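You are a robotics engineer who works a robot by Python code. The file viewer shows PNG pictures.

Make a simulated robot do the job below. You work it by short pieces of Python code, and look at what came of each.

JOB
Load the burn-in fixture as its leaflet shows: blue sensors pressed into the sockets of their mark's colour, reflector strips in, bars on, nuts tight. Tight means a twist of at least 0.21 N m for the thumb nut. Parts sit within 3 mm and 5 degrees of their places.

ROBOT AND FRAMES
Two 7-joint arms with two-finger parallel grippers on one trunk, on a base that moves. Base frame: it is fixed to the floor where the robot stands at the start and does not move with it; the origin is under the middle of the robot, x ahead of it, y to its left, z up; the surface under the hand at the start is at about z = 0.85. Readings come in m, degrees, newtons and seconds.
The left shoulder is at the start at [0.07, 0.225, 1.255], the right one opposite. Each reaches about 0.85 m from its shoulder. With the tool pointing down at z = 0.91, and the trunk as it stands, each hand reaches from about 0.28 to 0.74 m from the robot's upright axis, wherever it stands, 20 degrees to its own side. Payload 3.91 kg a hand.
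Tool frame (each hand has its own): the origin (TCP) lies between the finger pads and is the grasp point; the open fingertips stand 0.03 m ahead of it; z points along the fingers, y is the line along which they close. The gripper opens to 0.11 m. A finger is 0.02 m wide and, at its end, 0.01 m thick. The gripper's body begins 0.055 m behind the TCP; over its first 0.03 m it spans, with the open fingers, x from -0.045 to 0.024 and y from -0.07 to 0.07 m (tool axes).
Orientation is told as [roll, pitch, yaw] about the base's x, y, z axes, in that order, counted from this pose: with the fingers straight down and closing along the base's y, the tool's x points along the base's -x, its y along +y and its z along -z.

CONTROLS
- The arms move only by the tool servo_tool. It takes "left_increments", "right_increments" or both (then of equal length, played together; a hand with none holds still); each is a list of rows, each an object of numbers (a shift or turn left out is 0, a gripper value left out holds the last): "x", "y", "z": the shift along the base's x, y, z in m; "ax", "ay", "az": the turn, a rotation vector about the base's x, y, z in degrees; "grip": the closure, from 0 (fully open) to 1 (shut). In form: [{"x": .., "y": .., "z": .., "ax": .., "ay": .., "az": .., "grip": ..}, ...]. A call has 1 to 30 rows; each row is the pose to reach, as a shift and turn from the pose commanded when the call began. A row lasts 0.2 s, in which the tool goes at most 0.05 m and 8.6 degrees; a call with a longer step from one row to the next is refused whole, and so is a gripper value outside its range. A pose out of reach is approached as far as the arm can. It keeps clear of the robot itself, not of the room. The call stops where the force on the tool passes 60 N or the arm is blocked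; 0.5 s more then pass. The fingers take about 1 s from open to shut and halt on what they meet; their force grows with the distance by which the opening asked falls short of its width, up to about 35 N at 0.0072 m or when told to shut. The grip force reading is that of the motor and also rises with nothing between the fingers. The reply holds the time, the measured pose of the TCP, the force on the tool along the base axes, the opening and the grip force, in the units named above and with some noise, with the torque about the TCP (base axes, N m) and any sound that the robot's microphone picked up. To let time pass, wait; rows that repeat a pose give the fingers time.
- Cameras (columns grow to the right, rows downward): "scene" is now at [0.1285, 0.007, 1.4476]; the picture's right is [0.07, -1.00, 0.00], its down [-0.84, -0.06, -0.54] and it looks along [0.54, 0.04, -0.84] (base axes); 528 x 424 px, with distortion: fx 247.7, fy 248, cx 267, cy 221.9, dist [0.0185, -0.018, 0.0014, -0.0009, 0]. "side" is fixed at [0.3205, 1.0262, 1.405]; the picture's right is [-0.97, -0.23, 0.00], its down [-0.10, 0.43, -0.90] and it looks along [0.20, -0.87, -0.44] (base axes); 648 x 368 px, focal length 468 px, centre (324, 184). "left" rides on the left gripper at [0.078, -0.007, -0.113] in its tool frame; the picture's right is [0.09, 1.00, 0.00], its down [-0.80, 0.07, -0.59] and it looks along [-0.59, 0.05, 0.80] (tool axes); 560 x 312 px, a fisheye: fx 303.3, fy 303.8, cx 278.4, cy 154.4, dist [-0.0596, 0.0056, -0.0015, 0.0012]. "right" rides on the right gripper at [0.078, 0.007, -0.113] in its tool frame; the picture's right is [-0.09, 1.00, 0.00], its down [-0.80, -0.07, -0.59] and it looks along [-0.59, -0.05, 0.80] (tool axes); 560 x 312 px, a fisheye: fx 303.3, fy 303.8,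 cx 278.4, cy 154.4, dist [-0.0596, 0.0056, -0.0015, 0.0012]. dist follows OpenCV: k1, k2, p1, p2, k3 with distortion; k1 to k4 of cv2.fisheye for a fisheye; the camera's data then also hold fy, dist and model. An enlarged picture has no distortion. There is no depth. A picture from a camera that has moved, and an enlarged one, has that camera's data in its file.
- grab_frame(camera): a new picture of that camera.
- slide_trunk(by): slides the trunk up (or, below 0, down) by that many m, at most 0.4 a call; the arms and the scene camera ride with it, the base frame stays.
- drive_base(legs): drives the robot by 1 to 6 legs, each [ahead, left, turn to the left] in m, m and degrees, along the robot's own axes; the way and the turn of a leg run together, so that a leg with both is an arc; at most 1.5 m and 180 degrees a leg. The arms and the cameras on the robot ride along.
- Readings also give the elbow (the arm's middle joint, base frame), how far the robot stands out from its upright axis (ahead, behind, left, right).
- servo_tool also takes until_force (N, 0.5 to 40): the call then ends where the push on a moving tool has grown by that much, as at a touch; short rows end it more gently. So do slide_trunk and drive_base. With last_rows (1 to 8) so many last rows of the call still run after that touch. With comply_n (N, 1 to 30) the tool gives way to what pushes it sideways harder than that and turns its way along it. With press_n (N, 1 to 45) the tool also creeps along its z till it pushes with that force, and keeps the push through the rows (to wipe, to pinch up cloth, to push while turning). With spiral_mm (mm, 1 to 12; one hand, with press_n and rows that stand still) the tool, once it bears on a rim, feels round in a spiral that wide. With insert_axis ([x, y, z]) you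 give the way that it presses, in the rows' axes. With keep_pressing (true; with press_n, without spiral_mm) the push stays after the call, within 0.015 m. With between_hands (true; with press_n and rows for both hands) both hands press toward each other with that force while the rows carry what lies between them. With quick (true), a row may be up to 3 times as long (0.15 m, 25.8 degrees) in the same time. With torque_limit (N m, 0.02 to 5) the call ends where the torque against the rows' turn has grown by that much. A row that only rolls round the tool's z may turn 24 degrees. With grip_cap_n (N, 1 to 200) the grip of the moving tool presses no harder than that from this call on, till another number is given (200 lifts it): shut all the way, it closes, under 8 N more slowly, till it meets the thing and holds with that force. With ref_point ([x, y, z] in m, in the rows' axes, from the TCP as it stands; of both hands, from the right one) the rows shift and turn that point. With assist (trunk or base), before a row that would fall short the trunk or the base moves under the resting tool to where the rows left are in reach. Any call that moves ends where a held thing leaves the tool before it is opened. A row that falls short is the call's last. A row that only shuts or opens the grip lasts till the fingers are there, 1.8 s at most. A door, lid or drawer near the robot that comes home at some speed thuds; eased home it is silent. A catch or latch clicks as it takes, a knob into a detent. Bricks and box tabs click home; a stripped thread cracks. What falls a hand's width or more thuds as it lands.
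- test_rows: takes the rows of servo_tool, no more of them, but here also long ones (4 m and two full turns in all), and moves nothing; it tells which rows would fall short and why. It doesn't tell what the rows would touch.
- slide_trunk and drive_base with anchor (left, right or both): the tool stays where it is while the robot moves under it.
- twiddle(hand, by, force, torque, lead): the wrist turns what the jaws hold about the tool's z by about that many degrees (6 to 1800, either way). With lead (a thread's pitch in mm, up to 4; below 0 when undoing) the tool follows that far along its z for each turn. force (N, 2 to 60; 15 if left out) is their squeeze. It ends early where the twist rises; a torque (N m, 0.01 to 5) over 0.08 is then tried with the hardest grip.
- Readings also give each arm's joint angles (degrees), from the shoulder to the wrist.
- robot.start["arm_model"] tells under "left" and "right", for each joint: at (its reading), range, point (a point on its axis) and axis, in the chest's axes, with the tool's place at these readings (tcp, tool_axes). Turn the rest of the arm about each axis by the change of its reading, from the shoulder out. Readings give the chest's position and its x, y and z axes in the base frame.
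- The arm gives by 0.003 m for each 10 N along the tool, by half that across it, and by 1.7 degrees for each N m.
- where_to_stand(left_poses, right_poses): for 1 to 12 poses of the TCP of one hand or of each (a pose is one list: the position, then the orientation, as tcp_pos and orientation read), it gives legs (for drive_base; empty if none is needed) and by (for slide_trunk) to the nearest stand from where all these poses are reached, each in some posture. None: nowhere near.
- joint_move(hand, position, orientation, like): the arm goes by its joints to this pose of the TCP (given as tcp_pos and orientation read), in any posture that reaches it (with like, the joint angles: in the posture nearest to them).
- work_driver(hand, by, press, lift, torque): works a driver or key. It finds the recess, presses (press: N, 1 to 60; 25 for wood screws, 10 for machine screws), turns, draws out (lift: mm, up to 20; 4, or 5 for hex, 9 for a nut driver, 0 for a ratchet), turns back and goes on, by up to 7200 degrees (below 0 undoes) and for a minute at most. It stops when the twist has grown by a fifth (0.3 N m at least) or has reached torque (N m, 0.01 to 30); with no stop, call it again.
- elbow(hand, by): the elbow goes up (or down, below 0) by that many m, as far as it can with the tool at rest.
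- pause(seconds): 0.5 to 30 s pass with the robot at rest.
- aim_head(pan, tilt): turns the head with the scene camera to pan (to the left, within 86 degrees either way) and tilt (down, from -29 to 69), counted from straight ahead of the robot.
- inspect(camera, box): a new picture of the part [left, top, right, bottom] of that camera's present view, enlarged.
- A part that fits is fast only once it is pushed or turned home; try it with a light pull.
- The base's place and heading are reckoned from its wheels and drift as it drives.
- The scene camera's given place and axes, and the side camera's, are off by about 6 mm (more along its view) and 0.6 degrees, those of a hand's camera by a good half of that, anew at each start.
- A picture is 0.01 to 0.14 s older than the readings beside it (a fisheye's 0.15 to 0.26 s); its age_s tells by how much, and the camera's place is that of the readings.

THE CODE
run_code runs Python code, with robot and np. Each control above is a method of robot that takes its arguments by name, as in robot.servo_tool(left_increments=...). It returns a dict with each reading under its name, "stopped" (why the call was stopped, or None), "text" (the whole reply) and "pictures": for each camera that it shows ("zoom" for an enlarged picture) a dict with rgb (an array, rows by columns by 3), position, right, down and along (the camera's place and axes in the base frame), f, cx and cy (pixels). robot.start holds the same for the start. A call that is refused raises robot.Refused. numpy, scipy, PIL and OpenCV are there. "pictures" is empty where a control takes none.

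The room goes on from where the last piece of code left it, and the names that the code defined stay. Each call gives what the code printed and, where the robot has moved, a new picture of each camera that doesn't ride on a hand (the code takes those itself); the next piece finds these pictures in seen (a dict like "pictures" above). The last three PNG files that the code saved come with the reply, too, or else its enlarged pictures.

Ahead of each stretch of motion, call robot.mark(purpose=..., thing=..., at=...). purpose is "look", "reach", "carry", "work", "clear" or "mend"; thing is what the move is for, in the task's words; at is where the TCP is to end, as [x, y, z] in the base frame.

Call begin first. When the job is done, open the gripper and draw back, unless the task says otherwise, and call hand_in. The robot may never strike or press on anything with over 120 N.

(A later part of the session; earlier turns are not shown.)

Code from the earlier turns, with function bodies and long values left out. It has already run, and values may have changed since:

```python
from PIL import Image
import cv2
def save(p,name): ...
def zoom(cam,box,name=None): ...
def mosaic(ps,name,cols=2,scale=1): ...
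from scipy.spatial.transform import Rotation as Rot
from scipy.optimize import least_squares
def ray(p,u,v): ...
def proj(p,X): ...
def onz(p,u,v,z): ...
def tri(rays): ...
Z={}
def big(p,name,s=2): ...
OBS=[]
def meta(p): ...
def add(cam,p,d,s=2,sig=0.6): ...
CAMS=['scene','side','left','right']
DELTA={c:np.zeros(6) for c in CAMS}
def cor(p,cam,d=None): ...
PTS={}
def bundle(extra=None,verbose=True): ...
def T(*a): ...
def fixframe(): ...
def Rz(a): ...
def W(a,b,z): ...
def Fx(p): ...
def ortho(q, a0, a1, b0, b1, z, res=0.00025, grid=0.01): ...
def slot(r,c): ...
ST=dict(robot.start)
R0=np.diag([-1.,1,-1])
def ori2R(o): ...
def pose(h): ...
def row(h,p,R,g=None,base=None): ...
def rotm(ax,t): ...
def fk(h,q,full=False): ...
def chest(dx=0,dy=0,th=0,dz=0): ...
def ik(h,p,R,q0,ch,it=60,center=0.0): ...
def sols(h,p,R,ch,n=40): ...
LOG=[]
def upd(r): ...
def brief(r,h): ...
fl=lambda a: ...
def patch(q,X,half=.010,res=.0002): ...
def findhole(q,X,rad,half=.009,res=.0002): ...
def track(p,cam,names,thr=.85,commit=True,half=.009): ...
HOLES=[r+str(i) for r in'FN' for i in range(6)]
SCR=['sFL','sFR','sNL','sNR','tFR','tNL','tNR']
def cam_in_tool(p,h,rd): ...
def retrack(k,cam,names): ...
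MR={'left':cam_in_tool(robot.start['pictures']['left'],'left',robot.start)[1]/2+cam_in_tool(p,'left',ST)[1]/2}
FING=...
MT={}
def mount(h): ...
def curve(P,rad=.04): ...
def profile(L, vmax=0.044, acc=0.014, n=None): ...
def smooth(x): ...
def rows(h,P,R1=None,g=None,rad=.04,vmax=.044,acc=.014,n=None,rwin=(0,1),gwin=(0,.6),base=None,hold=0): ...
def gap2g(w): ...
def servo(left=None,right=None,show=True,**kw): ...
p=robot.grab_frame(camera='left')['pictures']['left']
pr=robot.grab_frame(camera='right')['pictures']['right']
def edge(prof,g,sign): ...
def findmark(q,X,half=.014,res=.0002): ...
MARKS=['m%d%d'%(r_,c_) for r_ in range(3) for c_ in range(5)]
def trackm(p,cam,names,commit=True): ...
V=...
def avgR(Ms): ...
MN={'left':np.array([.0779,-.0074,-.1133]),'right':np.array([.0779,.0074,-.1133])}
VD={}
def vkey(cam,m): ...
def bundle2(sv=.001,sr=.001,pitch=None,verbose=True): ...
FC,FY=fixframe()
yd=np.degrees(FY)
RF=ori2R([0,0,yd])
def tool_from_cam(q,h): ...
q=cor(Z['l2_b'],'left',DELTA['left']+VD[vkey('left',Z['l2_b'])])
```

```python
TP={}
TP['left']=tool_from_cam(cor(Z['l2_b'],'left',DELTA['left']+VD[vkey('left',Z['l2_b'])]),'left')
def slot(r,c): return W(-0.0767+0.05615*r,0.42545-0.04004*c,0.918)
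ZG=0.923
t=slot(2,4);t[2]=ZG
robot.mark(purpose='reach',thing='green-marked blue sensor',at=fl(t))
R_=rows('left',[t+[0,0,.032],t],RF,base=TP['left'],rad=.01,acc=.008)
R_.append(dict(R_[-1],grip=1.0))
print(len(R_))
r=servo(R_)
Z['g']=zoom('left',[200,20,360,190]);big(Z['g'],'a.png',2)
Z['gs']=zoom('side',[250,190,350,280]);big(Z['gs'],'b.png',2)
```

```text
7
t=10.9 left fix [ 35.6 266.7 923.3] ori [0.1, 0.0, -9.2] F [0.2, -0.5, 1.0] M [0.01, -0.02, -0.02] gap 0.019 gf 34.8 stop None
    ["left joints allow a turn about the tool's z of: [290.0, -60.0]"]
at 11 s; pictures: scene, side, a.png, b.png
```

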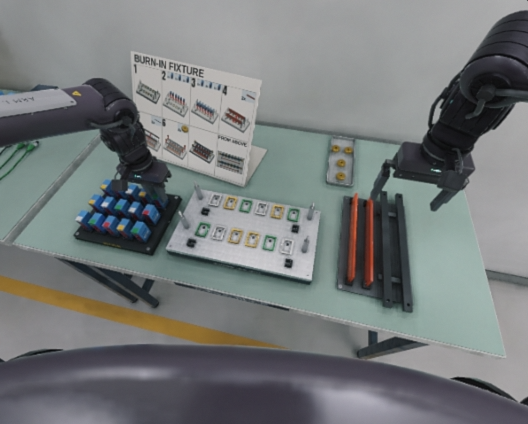

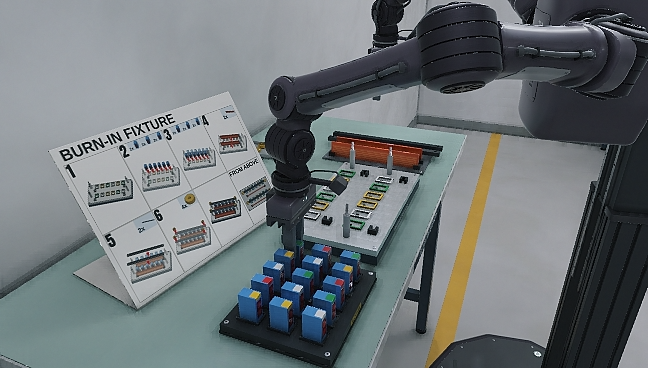

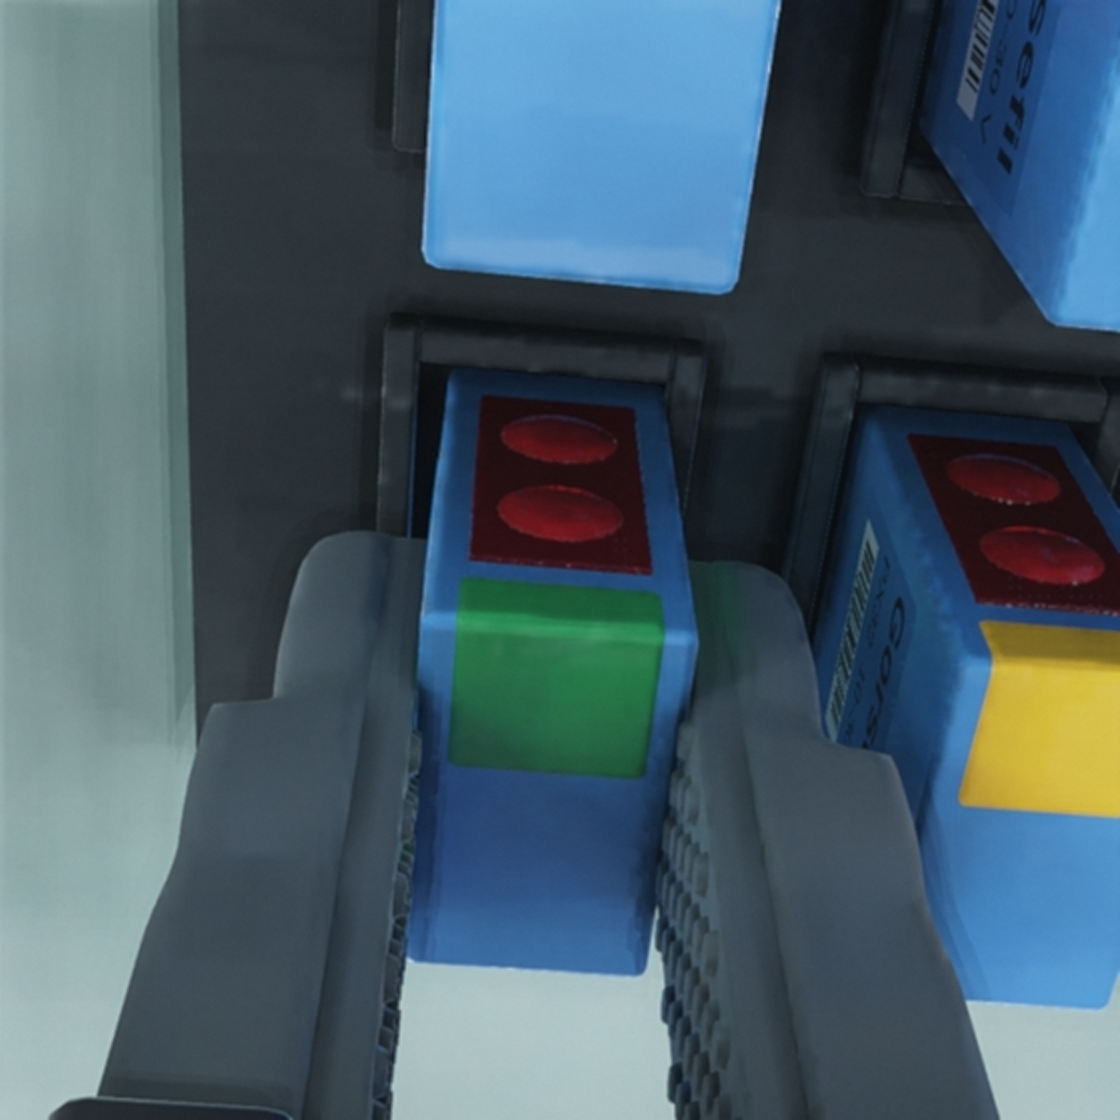

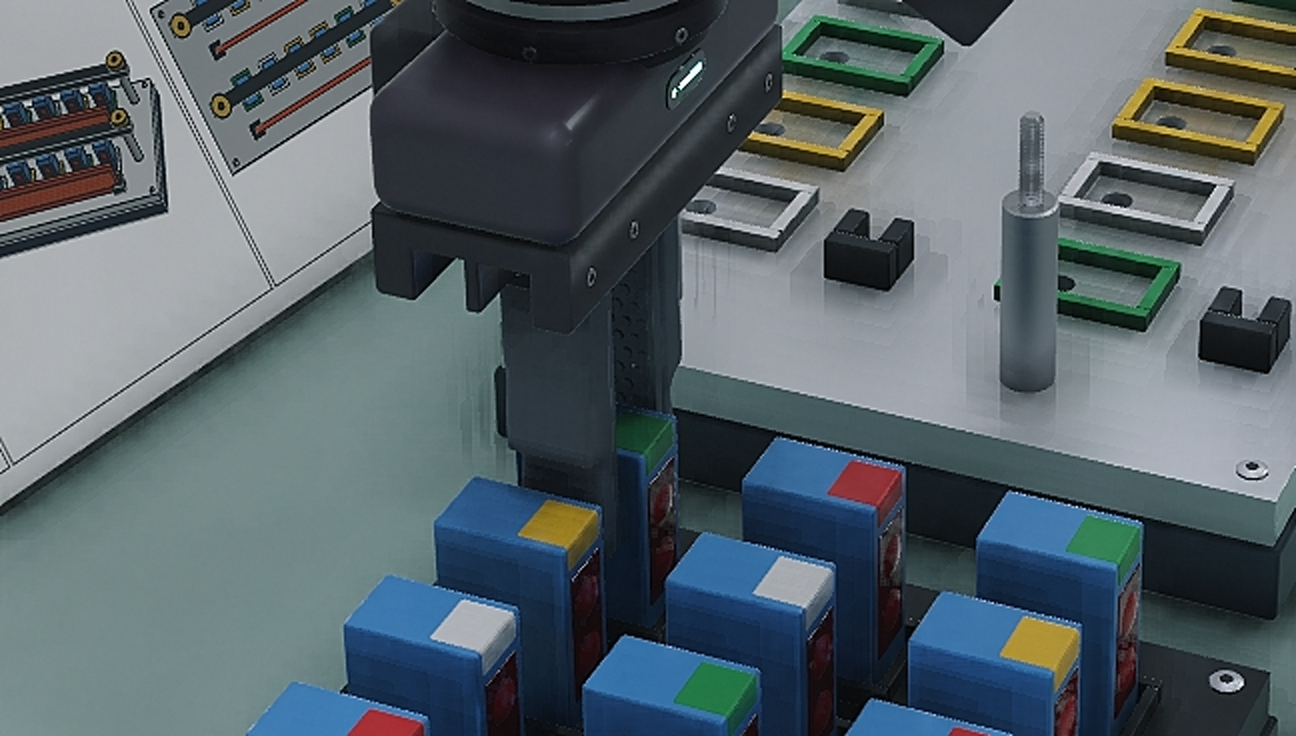

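```python
def sock(n): return W(.0722 if n[0]=='F' else -.030,.11515-.04608*int(n[1]),0.883)
def pnp(h,obs,q0,sr=.0012,sp=.003):
    # obs: (pic, X, u, v, sig); all pictures from one camera pose
    def f(x):
        r=[(proj(cor(o[0],h,DELTA[h]+x),o[1])[0]-o[2:4])/o[4] for o in obs]
        return np.concatenate(r+[x[:3]/sp,x[3:]/sr])
    s=least_squares(f,q0,loss='soft_l1',x_scale=.001)
    return s.x,np.abs(s.fun[:-6]).reshape(-1,2).max(1),np.sqrt(np.diag(np.linalg.inv(s.jac.T@s.jac)))
CUR={}
def locate(h,names,boxes=([0,0,200,190],[180,0,380,190],[360,0,560,190]),vis='v.png',thr=.87):
    ps=[zoom(h,list(b)) for b in boxes];x=np.zeros(6)
    # start from the TCP reading, with the camera tied to it
    tp,tR=pose(h);t,Rm=MT[h];pc=tp+tR.as_matrix()@R0@t;q=cor(ps[0],h)
    x[:3]=np.stack([ps[0]['right'],ps[0]['down'],ps[0]['along']])@(pc-q['position'])*.5
    for it in range(2):
        obs=[];V=[];nm=[]
        for p_ in ps:
            q=cor(p_,h,DELTA[h]+x)
            for n in names:
                X=PTS[n];d=X-q['position']
                if d@q['along']<.03 or np.linalg.norm(d[:2])>1.5*abs(d[2]): continue
                if n[0]=='m':
                    f=findmark(q,X);ok=f is not None and f[1]
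                else:
                    rad=.004 if n[0] in'FN' else .0014
                    f=findhole(q,X,rad,(.010 if rad>.003 else .0065) if it==0 else (.008 if rad>.003 else .004));ok=f is not None and f[1]>thr
                if ok:
                    u=proj(q,f[0])[0];obs.append((p_,X,u[0],u[1],max(.5,(.15 if n[0] in'FN' else .2)*p_['f']/np.linalg.norm(d)*1e-3)));nm.append(n)
                    v=cv2.resize(f[2],(100,100));cv2.putText(v,n,(2,12),0,.42,(255,255,0),1);V.append(v)
        if len(obs)<2: print('too few features',nm);break
        x,res,sd=pnp(h,obs,x)
    q=cor(ps[0],h,DELTA[h]+x);TP[h]=tool_from_cam(q,h);CUR[h]=DELTA[h]+x
    if len(obs)>=2: print('locate',h,'n',len(obs),'bad',[(a,round(b,1)) for a,b in zip(nm,res) if b>2.5],'sd',np.round(sd[:3]*1e3,2),'tool',np.round(Fx(TP[h][0])*1e3,2),np.round(TP[h][1].as_euler('xyz',degrees=True)-[0,0,yd],2),'minus reading',np.round((Fx(TP[h][0])-Fx(tp))*1e3,1))
    if V and vis: mosaic(V,vis,12)
    return [cor(p_,h,CUR[h]) for p_ in ps]
TRAY={m for m in MARKS}-{'m24'}
qs=locate('left',sorted(TRAY)+HOLES+SCR,vis=None)
t=sock('F5')+[0,0,.055]
p0=TP['left'][0]
R_=rows('left',[np.r_[p0[:2],1.04],np.r_[t[:2],1.04],t+[0,0,.03]],RF,base=TP['left'],rad=[.05,.06])
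print(len(R_),robot.test_rows(left_increments=R_)['text'])
robot.mark(purpose='carry',thing='green-marked blue sensor',at=fl(t))
r=servo(R_)
qs=locate('left',HOLES+SCR,vis='v.png')
big(qs[1],'a.png',2)
Z['gs']=zoom('side',[320,130,390,200]);big(Z['gs'],'b.png',2)
```

```text
locate left n 18 bad [] sd [0.14 0.14 0.11] tool [ 35.16 266.53 923.91] [ 0.13 -0.03  0.2 ] minus reading [-0.4 -0.2  0.6]
16 every row is in reach
t=15.2 left fix [  72.3 -115.1  966.3] ori [0.1, 0.0, -9.2] F [0.5, -0.6, -0.3] M [-0.04, -0.02, -0.01] gap 0.019 gf 34.7 stop None
    ["left joints allow a turn about the tool's z of: [350.0, -20.0]"]
locate left n 14 bad [] sd [0.23 0.24 0.2 ] tool [  72.26 -116.45  967.03] [ 0.15 -0.04  0.17] minus reading [-0.1 -1.3  0.7]
at 15 s; pictures: scene, side, v.png, a.png, b.png
```

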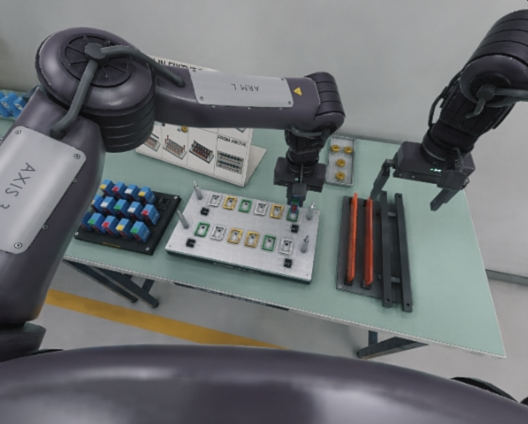

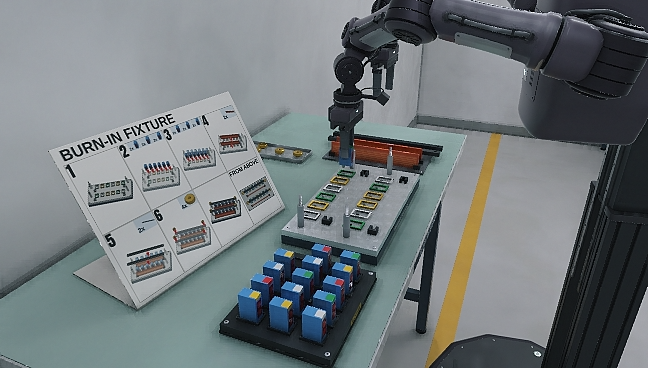

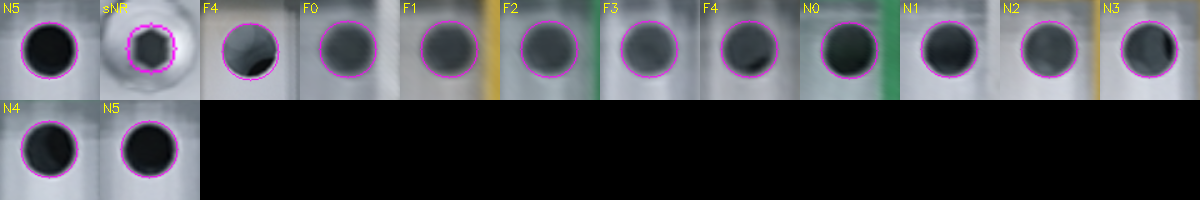

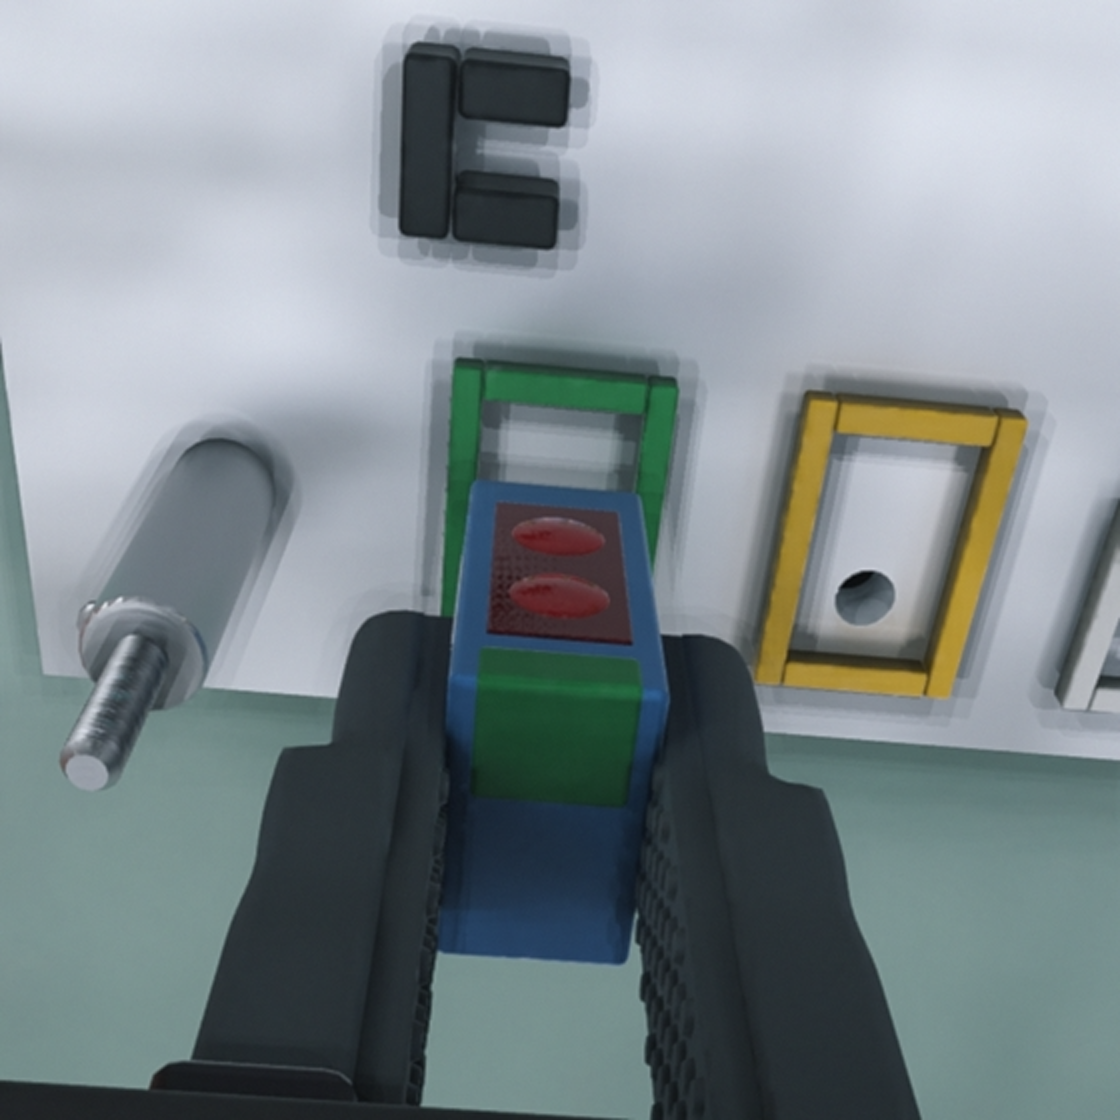

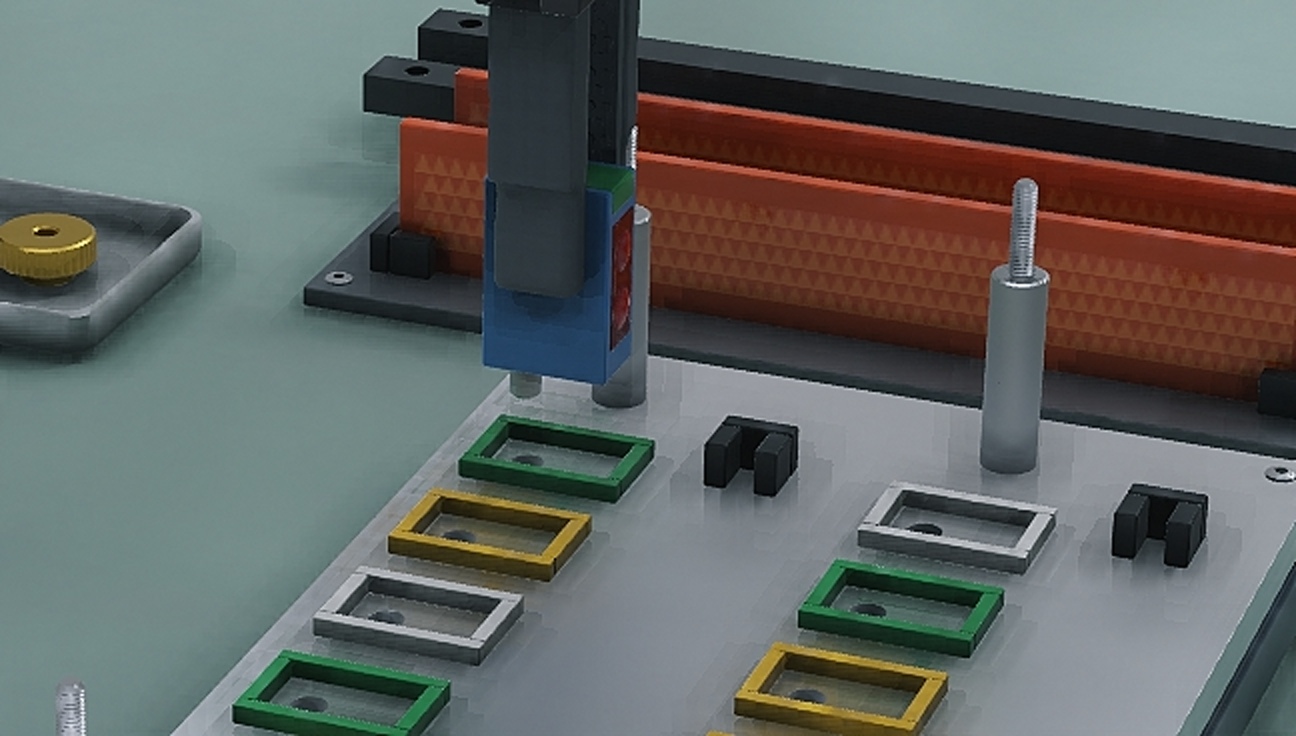

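```python
print(PTS['tFR'],PTS['tNR'])
def vortho(q,a,b0,b1,z0,z1,res=.0001,grid=.005):
    Zs=np.arange(z1,z0,-res)-res/2;B=np.arange(b1,b0,-res)-res/2
    BB,ZZ=np.meshgrid(B,Zs)
    P=np.stack([0*BB.ravel()+a,BB.ravel(),0*BB.ravel()],1)@Rz(FY).T+FC;P[:,2]=ZZ.ravel()
    uv=proj(q,P).reshape(len(Zs),len(B),2).astype(np.float32)-0.5
    im=cv2.remap(q['rgb'],uv[...,0],uv[...,1],cv2.INTER_CUBIC);o=im.copy()
    for z in np.arange(np.ceil(z0/grid)*grid,z1,grid):
        y=int(round((z1-z)/res));cv2.line(o,(0,y),(len(B),y),(255,0,255),1)
        for m in(im,o):cv2.putText(m,'%d'%round(z*1e3),(0,y-2),0,.38,(255,255,0),1)
    for b in np.arange(np.ceil(b0/grid)*grid,b1,grid):
        x=int(round((b1-b)/res));cv2.line(o,(x,0),(x,len(Zs)),(255,0,255),1)
        for m in(im,o):cv2.putText(m,'%d'%round(b*1e3),(x+1,12),0,.38,(255,255,0),1)
    return cv2.addWeighted(im,.7,o,.3,0)
q=zoom('left',[235,50,335,170]);q=cor(q,'left',CUR['left'])
tz=TP['left'][0][2]
f=findmark(q,TP['left'][0]+Rz(FY)@[-.003,0,-.0058]);print(Fx(f[0])*1e3,f[1],f[3]*1e3)
A=ortho(q,.045,.095,-.14,-.09,tz-.0058,.0001,.005);B=ortho(q,.04,.09,-.14,-.09,tz-.0558,.0001,.005);C_=ortho(q,.045,.095,-.14,-.09,.8875,.0001,.005)
D_=vortho(q,.0567,-.14,-.09,tz-.06,tz,.0001)
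mosaic([A,B,C_,D_],'a.png',2,1.2)
Image.fromarray(ortho(qs[1],.045,.1,-.135,-.05,.8875,.0001,.005)).save('b.png')
```

```text
[0.5774 0.2917 0.8697] [0.4034 0.3205 0.87  ]
[  69.274  -116.469   961.2281] True [ 0.0154 -0.0217 14.8251]
at 15 s; pictures: a.png, b.png
```

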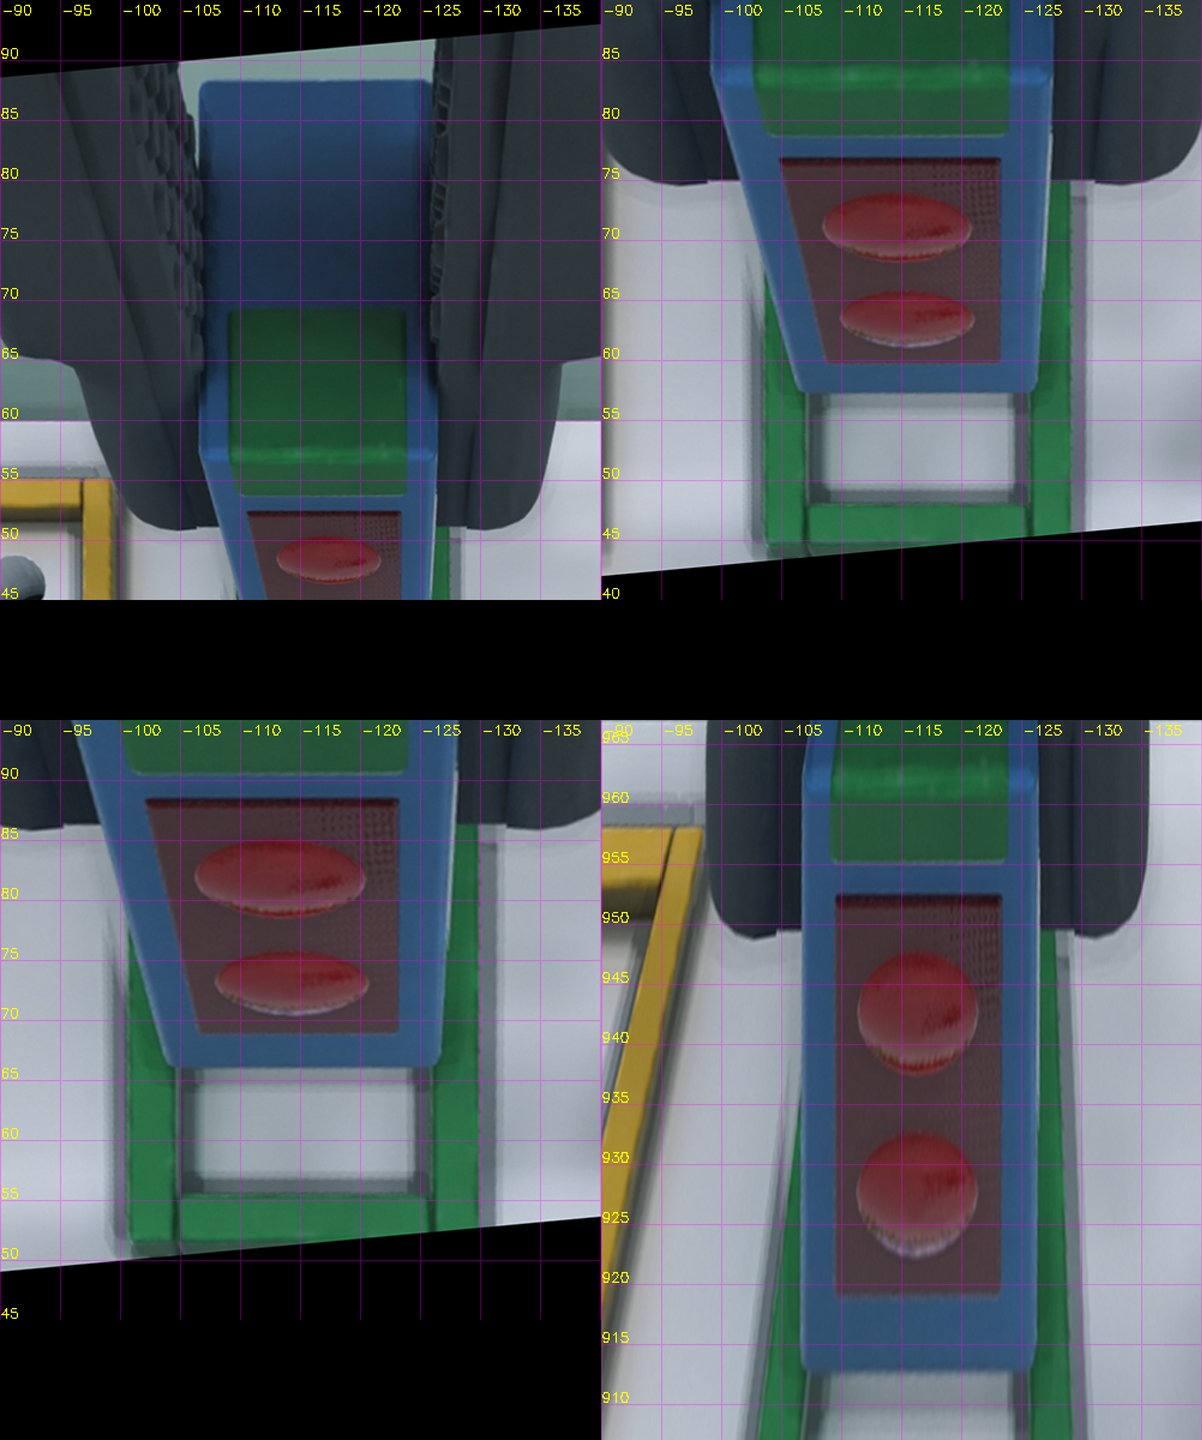

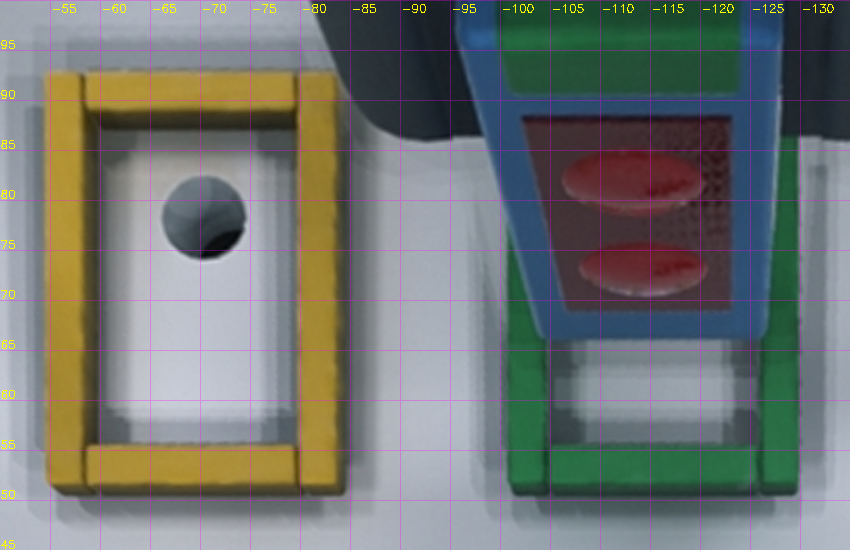

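```python
OFF=np.array([.0004,0,-.0558])   # sensor's bottom middle from the TCP, fixture axes
def tcp_for(n,h=0): return sock(n)-Rz(FY)@OFF+[0,0,h]
robot.mark(purpose='carry',thing='green-marked blue sensor',at=fl(tcp_for('F5')))
r=servo(rows('left',[tcp_for('F5',.0145)],RF,base=TP['left'],acc=.005))
qs=locate('left',HOLES+SCR,vis=None)
Z['gs']=zoom('side',[325,145,365,185]);big(Z['gs'],'b.png',1.5)
```

```text
t=16.5 left fix [  71.8 -114.2  953.9] ori [-0.2, 0.0, -9.7] F [-0.3, -0.2, -0.4] M [0.0, 0.01, 0.03] gap 0.019 gf 35.2 stop None
    ["left joints allow a turn about the tool's z of: [350.0, -30.0]"]
locate left n 12 bad [] sd [0.34 0.34 0.38] tool [  70.95 -114.46  953.49] [-0.14  0.08 -0.1 ] minus reading [-0.8 -0.3 -0.4]
at 16 s; pictures: scene, side, b.png
```

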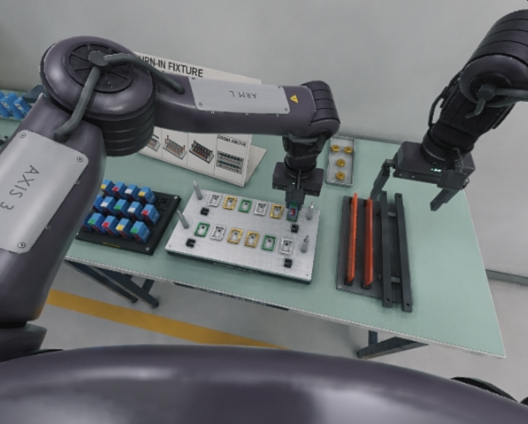

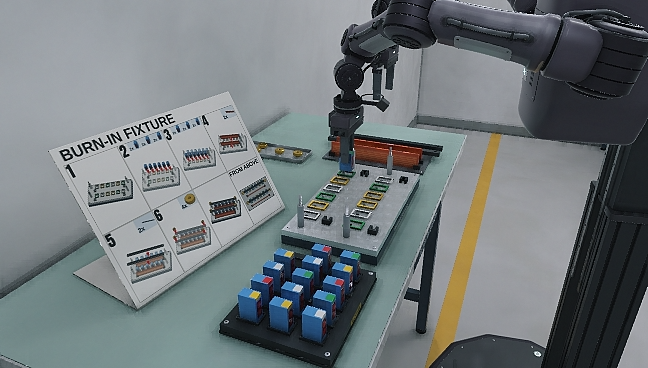

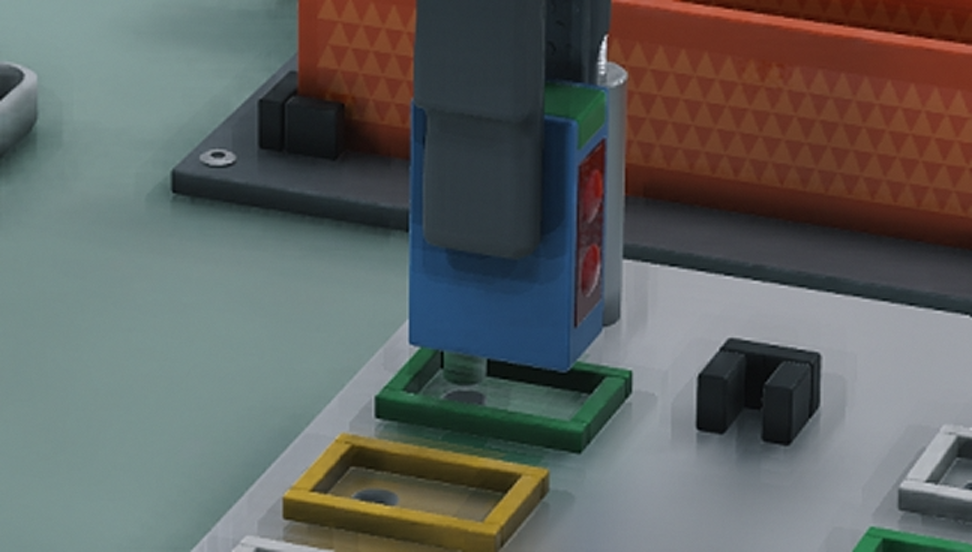

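```python
def feed(h,da,db,dz,step=.003):
    d=Rz(FY)@[da,db,0];n=int(np.ceil(abs(dz)/step))
    return [dict(x=float(d[0]),y=float(d[1]),z=float(dz*(i+1)/n)) for i in range(n)]
robot.mark(purpose='work',thing='green-marked blue sensor',at=fl(tcp_for('F5')))
r=servo(feed('left',.0005,-.0006,-.016,.0025),until_force=8)
qs=locate('left',HOLES+SCR,vis=None)
Z['gs']=zoom('side',[325,145,365,185]);big(Z['gs'],'b.png',1.5);big(qs[1],'a.png',1.5)
```

```text
t=18.1 left fix [  71.2 -113.4  947.6] ori [-0.2, 0.2, -9.7] F [-0.1, 0.0, 0.0] M [0.03, 0.04, 0.03] gap 0.019 gf 35.1 stop stopped in row 6 (left hand): the force on the tool changed by as much as was asked; the commanded pose now lies on the row's line, as far along as the tool got
    ["left joints allow a turn about the tool's z of: [350.0, -30.0]", "stopped in row 6 (left hand): the force on the tool changed by as much as was asked; the commanded pose now lies on the row's line, as far along as the tool got"]
locate left n 12 bad [] sd [0.22 0.29 0.26] tool [  71.78 -115.12  948.42] [-0.17  0.17 -0.31] minus reading [ 0.6 -1.8  0.8]
at 18 s; pictures: scene, side, b.png, a.png
```

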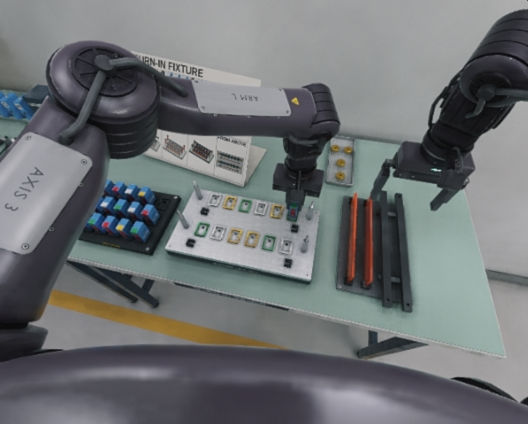

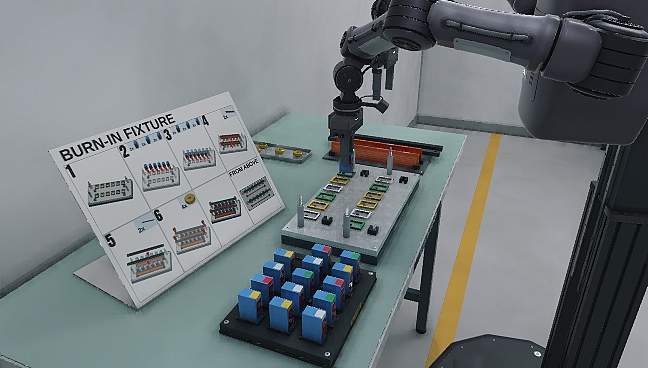

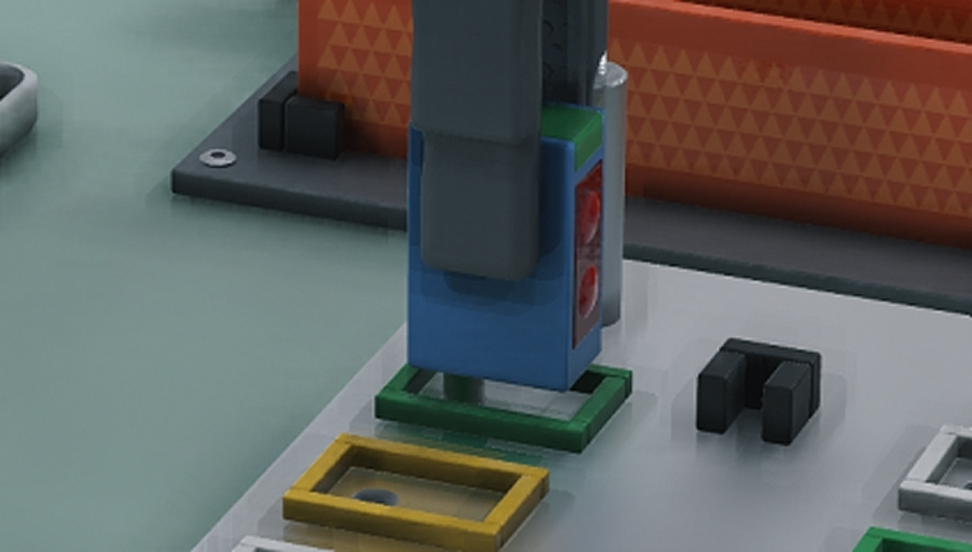

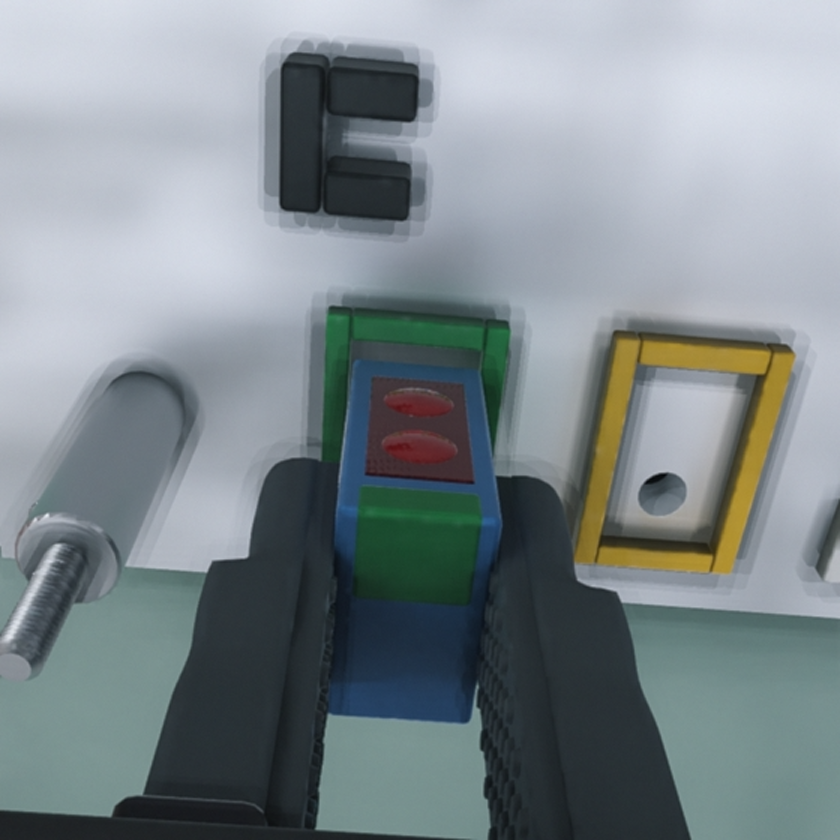

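```python
r=servo([dict(z=0.)]*5,press_n=25)
qs=locate('left',HOLES+SCR,vis=None)
Z['gs']=zoom('side',[325,145,365,185]);big(Z['gs'],'b.png',1.5);big(qs[1],'a.png',1.5)
```

```text
t=19.3 left fix [  71.4 -114.4  939. ] ori [-0.2, -0.3, -9.7] F [-2.3, 0.7, 21.7] M [0.1, 0.08, -0.01] gap 0.019 gf 34.6 stop None
    ["left joints allow a turn about the tool's z of: [350.0, -30.0]", 'heard: snap']
locate left n 11 bad [] sd [0.25 0.29 0.28] tool [  71.28 -115.01  938.72] [-0.24 -0.23 -0.28] minus reading [-0.1 -0.7 -0.3]
at 19 s; pictures: scene, side, b.png, a.png
```

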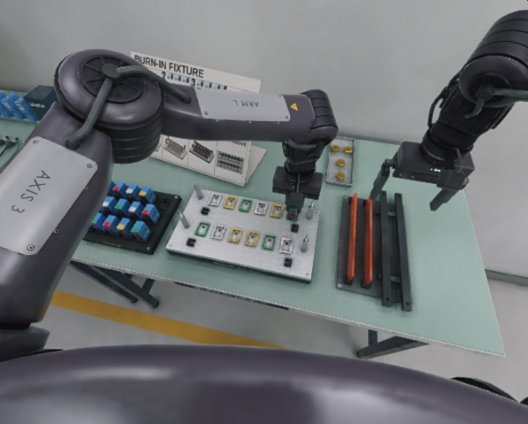

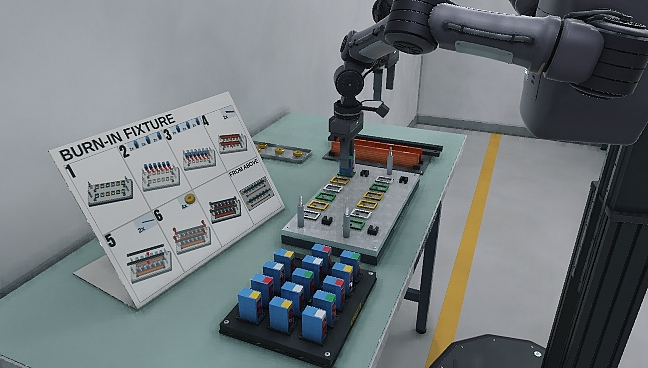

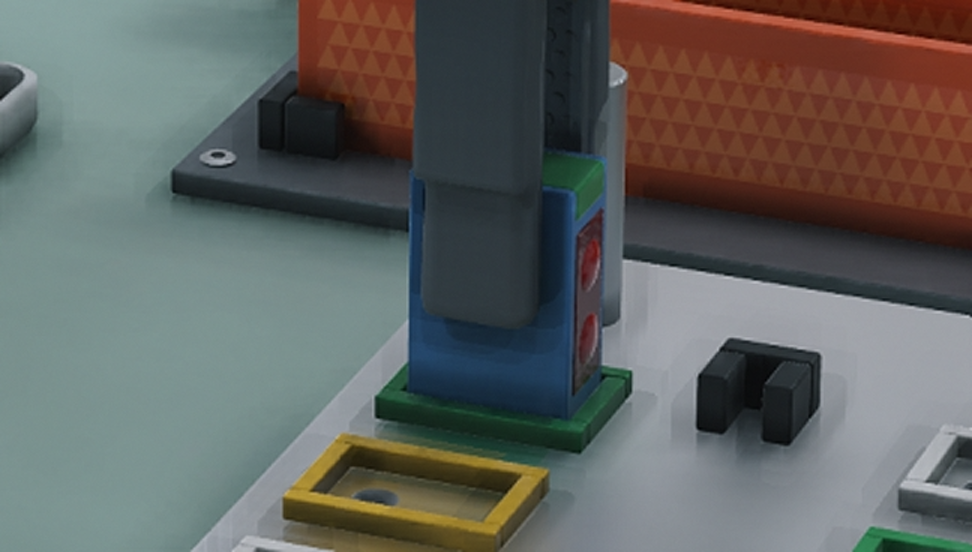

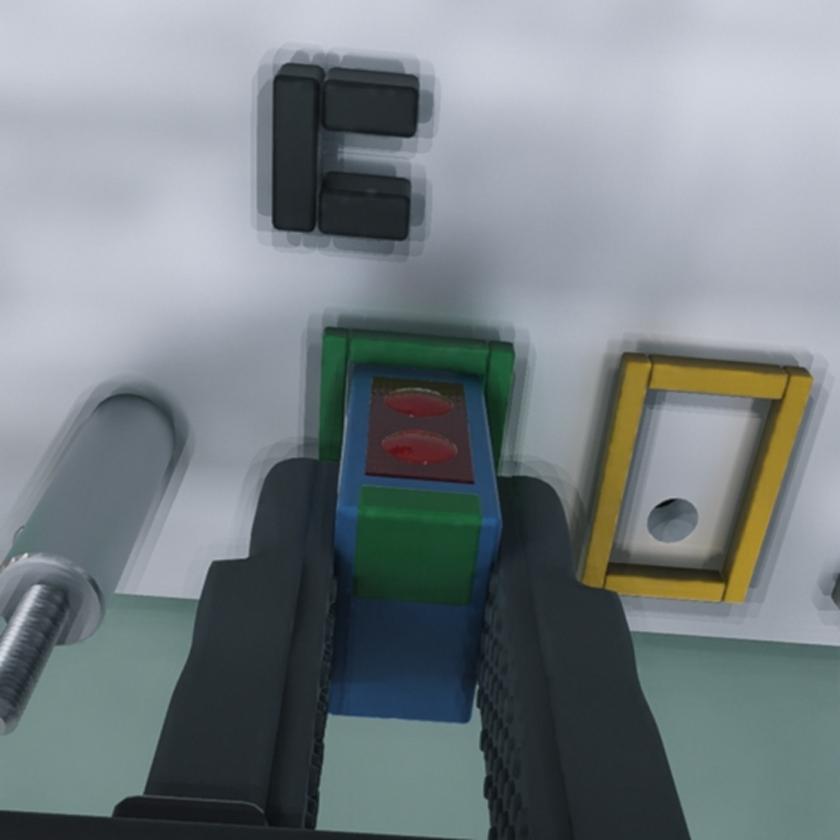

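```python
r=servo([dict(z=.0015)]*3)
qs=locate('left',HOLES+SCR,vis=None)
```

```text
t=20.0 left fix [  71.4 -114.4  939. ] ori [-0.1, -0.2, -9.7] F [-1.9, 0.3, 19.7] M [0.12, 0.05, 0.02] gap 0.019 gf 35.8 stop None
    ["left joints allow a turn about the tool's z of: [350.0, -30.0]"]
locate left n 11 bad [] sd [0.25 0.28 0.28] tool [  71.3  -115.05  938.64] [-0.2  -0.23 -0.25] minus reading [-0.1 -0.7 -0.4]
at 20 s; pictures: scene, side, 109_zoom.png, 110_zoom.png, 111_zoom.png
```

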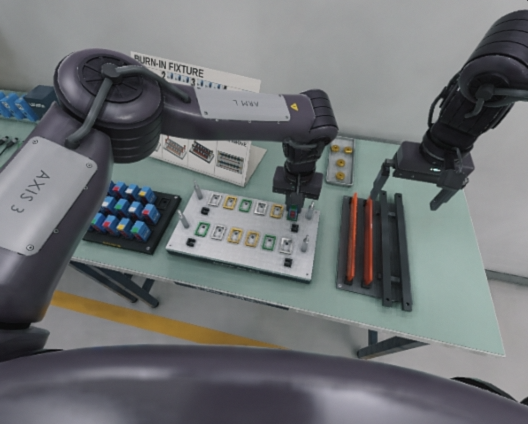

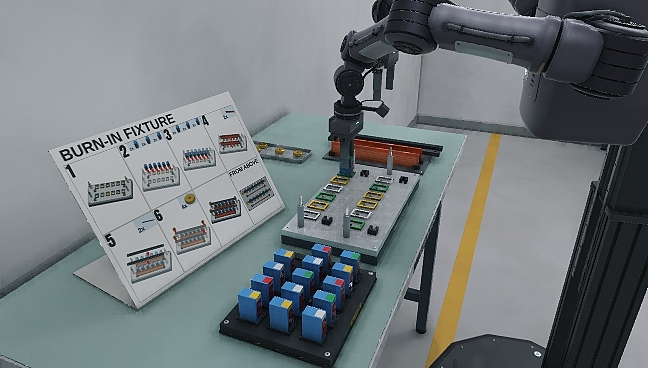

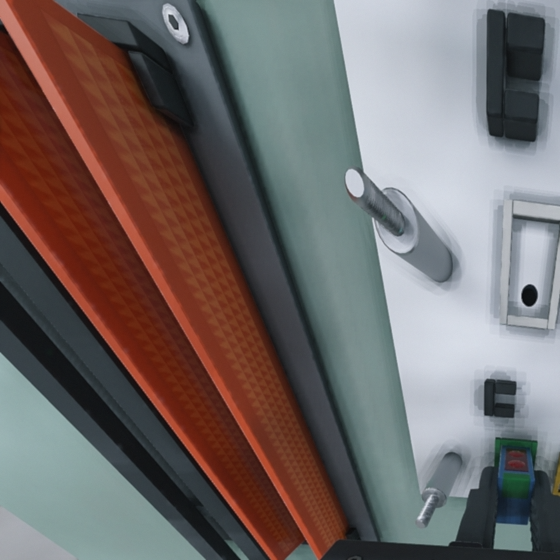

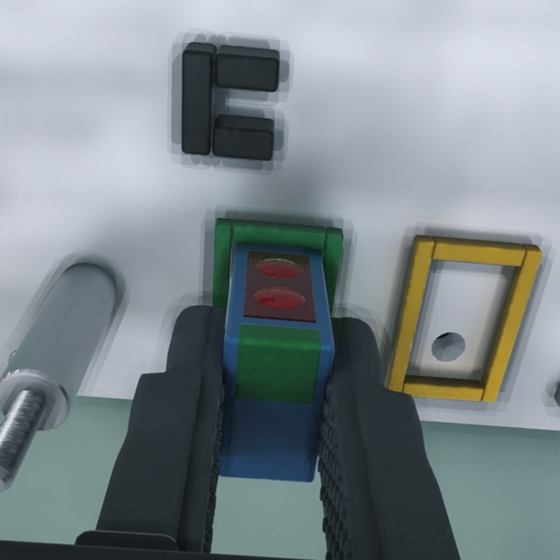

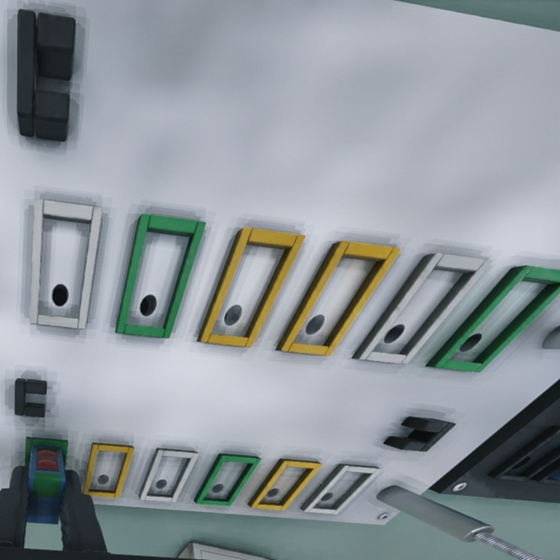

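```python
r=servo([dict(z=.0045)]+[dict(z=.0072)]*3)
qs=locate('left',HOLES+SCR,vis='v.png')
```

```text
t=20.9 left fix [  71.7 -114.5  939. ] ori [-0.1, 0.0, -9.8] F [-2.0, 0.8, 3.5] M [0.04, 0.08, 0.02] gap 0.019 gf 34.6 stop None
    ["left joints allow a turn about the tool's z of: [350.0, -30.0]"]
locate left n 11 bad [] sd [0.22 0.27 0.25] tool [  71.52 -115.16  938.81] [-0.12  0.01 -0.27] minus reading [-0.2 -0.7 -0.2]
at 21 s; pictures: scene, side, v.png
```

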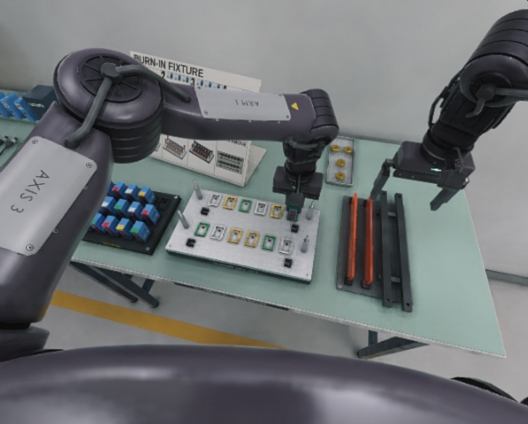

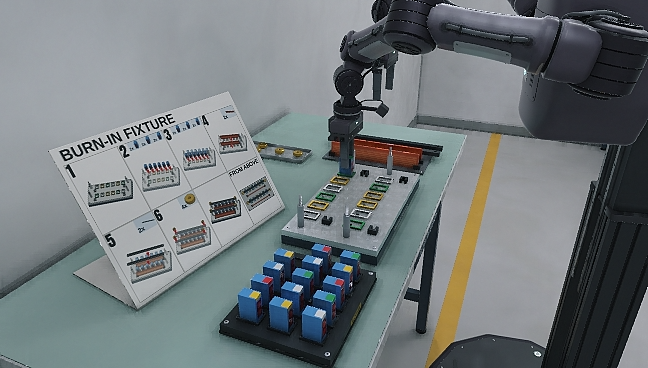

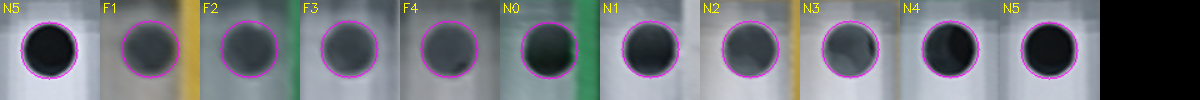

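```python
r=servo([dict(z=.0033)]*3)
qs=locate('left',HOLES+SCR,vis='v.png')
```

```text
t=21.6 left fix [  71.8 -114.5  939.1] ori [-0.1, 0.0, -9.8] F [-0.5, 1.0, -3.2] M [0.07, 0.05, 0.04] gap 0.019 gf 34.7 stop None
    ["left joints allow a turn about the tool's z of: [350.0, -30.0]"]
locate left n 11 bad [] sd [0.21 0.27 0.25] tool [  71.62 -115.17  938.92] [-0.12  0.1  -0.3 ] minus reading [-0.2 -0.7 -0.2]
at 22 s; pictures: scene, side, v.png
```

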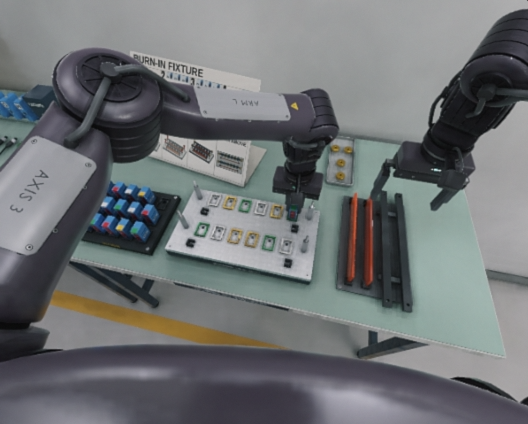

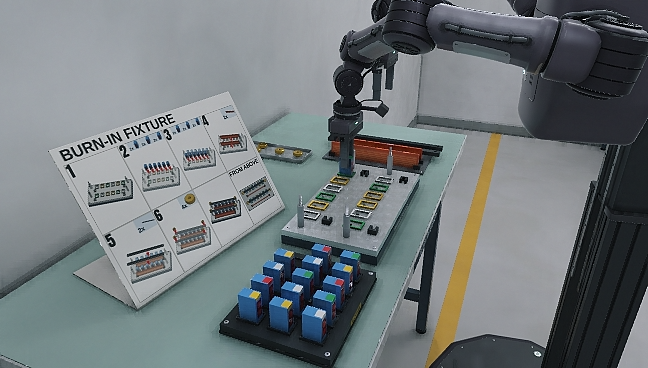

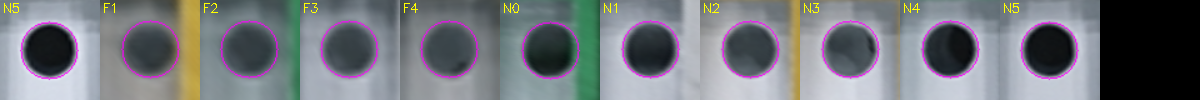

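```python
FREE=set(HOLES);SEAT=set()
def feats(): return sorted(TRAY)+sorted(FREE)+sorted(SEAT)+SCR
def seated(n):
    FREE.discard(n);PTS['m'+n]=sock(n)+Rz(FY)@[-.0034,0,.050]
def release(thing):
    robot.mark(purpose='clear',thing=thing,at=fl(TP['left'][0]))
    servo([dict(grip=gap2g(.031))],show=False)
def reach(rc,thing,lift=.0015):
    t=slot(*rc);t[2]=ZG+.0005;p0=TP['left'][0]+[0,0,lift]
    R_=rows('left',[np.r_[p0[:2],1.022],np.r_[t[:2],1.022],t],RF,base=(p0,TP['left'][1]),rad=[.05,.05])
    tx=robot.test_rows(left_increments=R_)['text'];assert tx=='every row is in reach',tx
    robot.mark(purpose='reach',thing=thing,at=fl(t))
    r=servo(R_);assert r['stopped'] is None
    return locate('left',feats(),vis=None)
def brief(r,h):
    p=np.array(r[h+'_tcp_pos'])
    print('t=%.1f'%r['time'],h,'fix',np.round(Fx(p)*1e3,1),'ori',r[h+'_orientation'],'F',r[h+'_force'],'M',r[h+'_moment'],'gap',r[h+'_finger_gap'],'gf',r[h+'_grasp_force'])
    ex=[l for l in r['text'].split('\n') if not l.startswith(('left_','right_','time','trunk travel','robot x','stands out','chest','head pan','left joints','right joints'))]
    if ex: print('   ',ex)
seated('F5')
release('green-marked blue sensor')
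qs=reach((2,3),'yellow-marked blue sensor')
big(qs[1],'a.png',1.5)
```

```text
t=26.6 left fix [ 35.8 307.9 924.4] ori [-0.2, 0.1, -9.3] F [-0.1, 1.2, -0.2] M [0.02, -0.02, -0.02] gap 0.0306 gf 0.1
locate left n 22 bad [('m04', np.float64(2.6))] sd [0.11 0.12 0.1 ] tool [ 36.08 308.3  923.92] [-0.16  0.05  0.13] minus reading [ 0.2  0.4 -0.5]
at 27 s; pictures: scene, side, a.png
```

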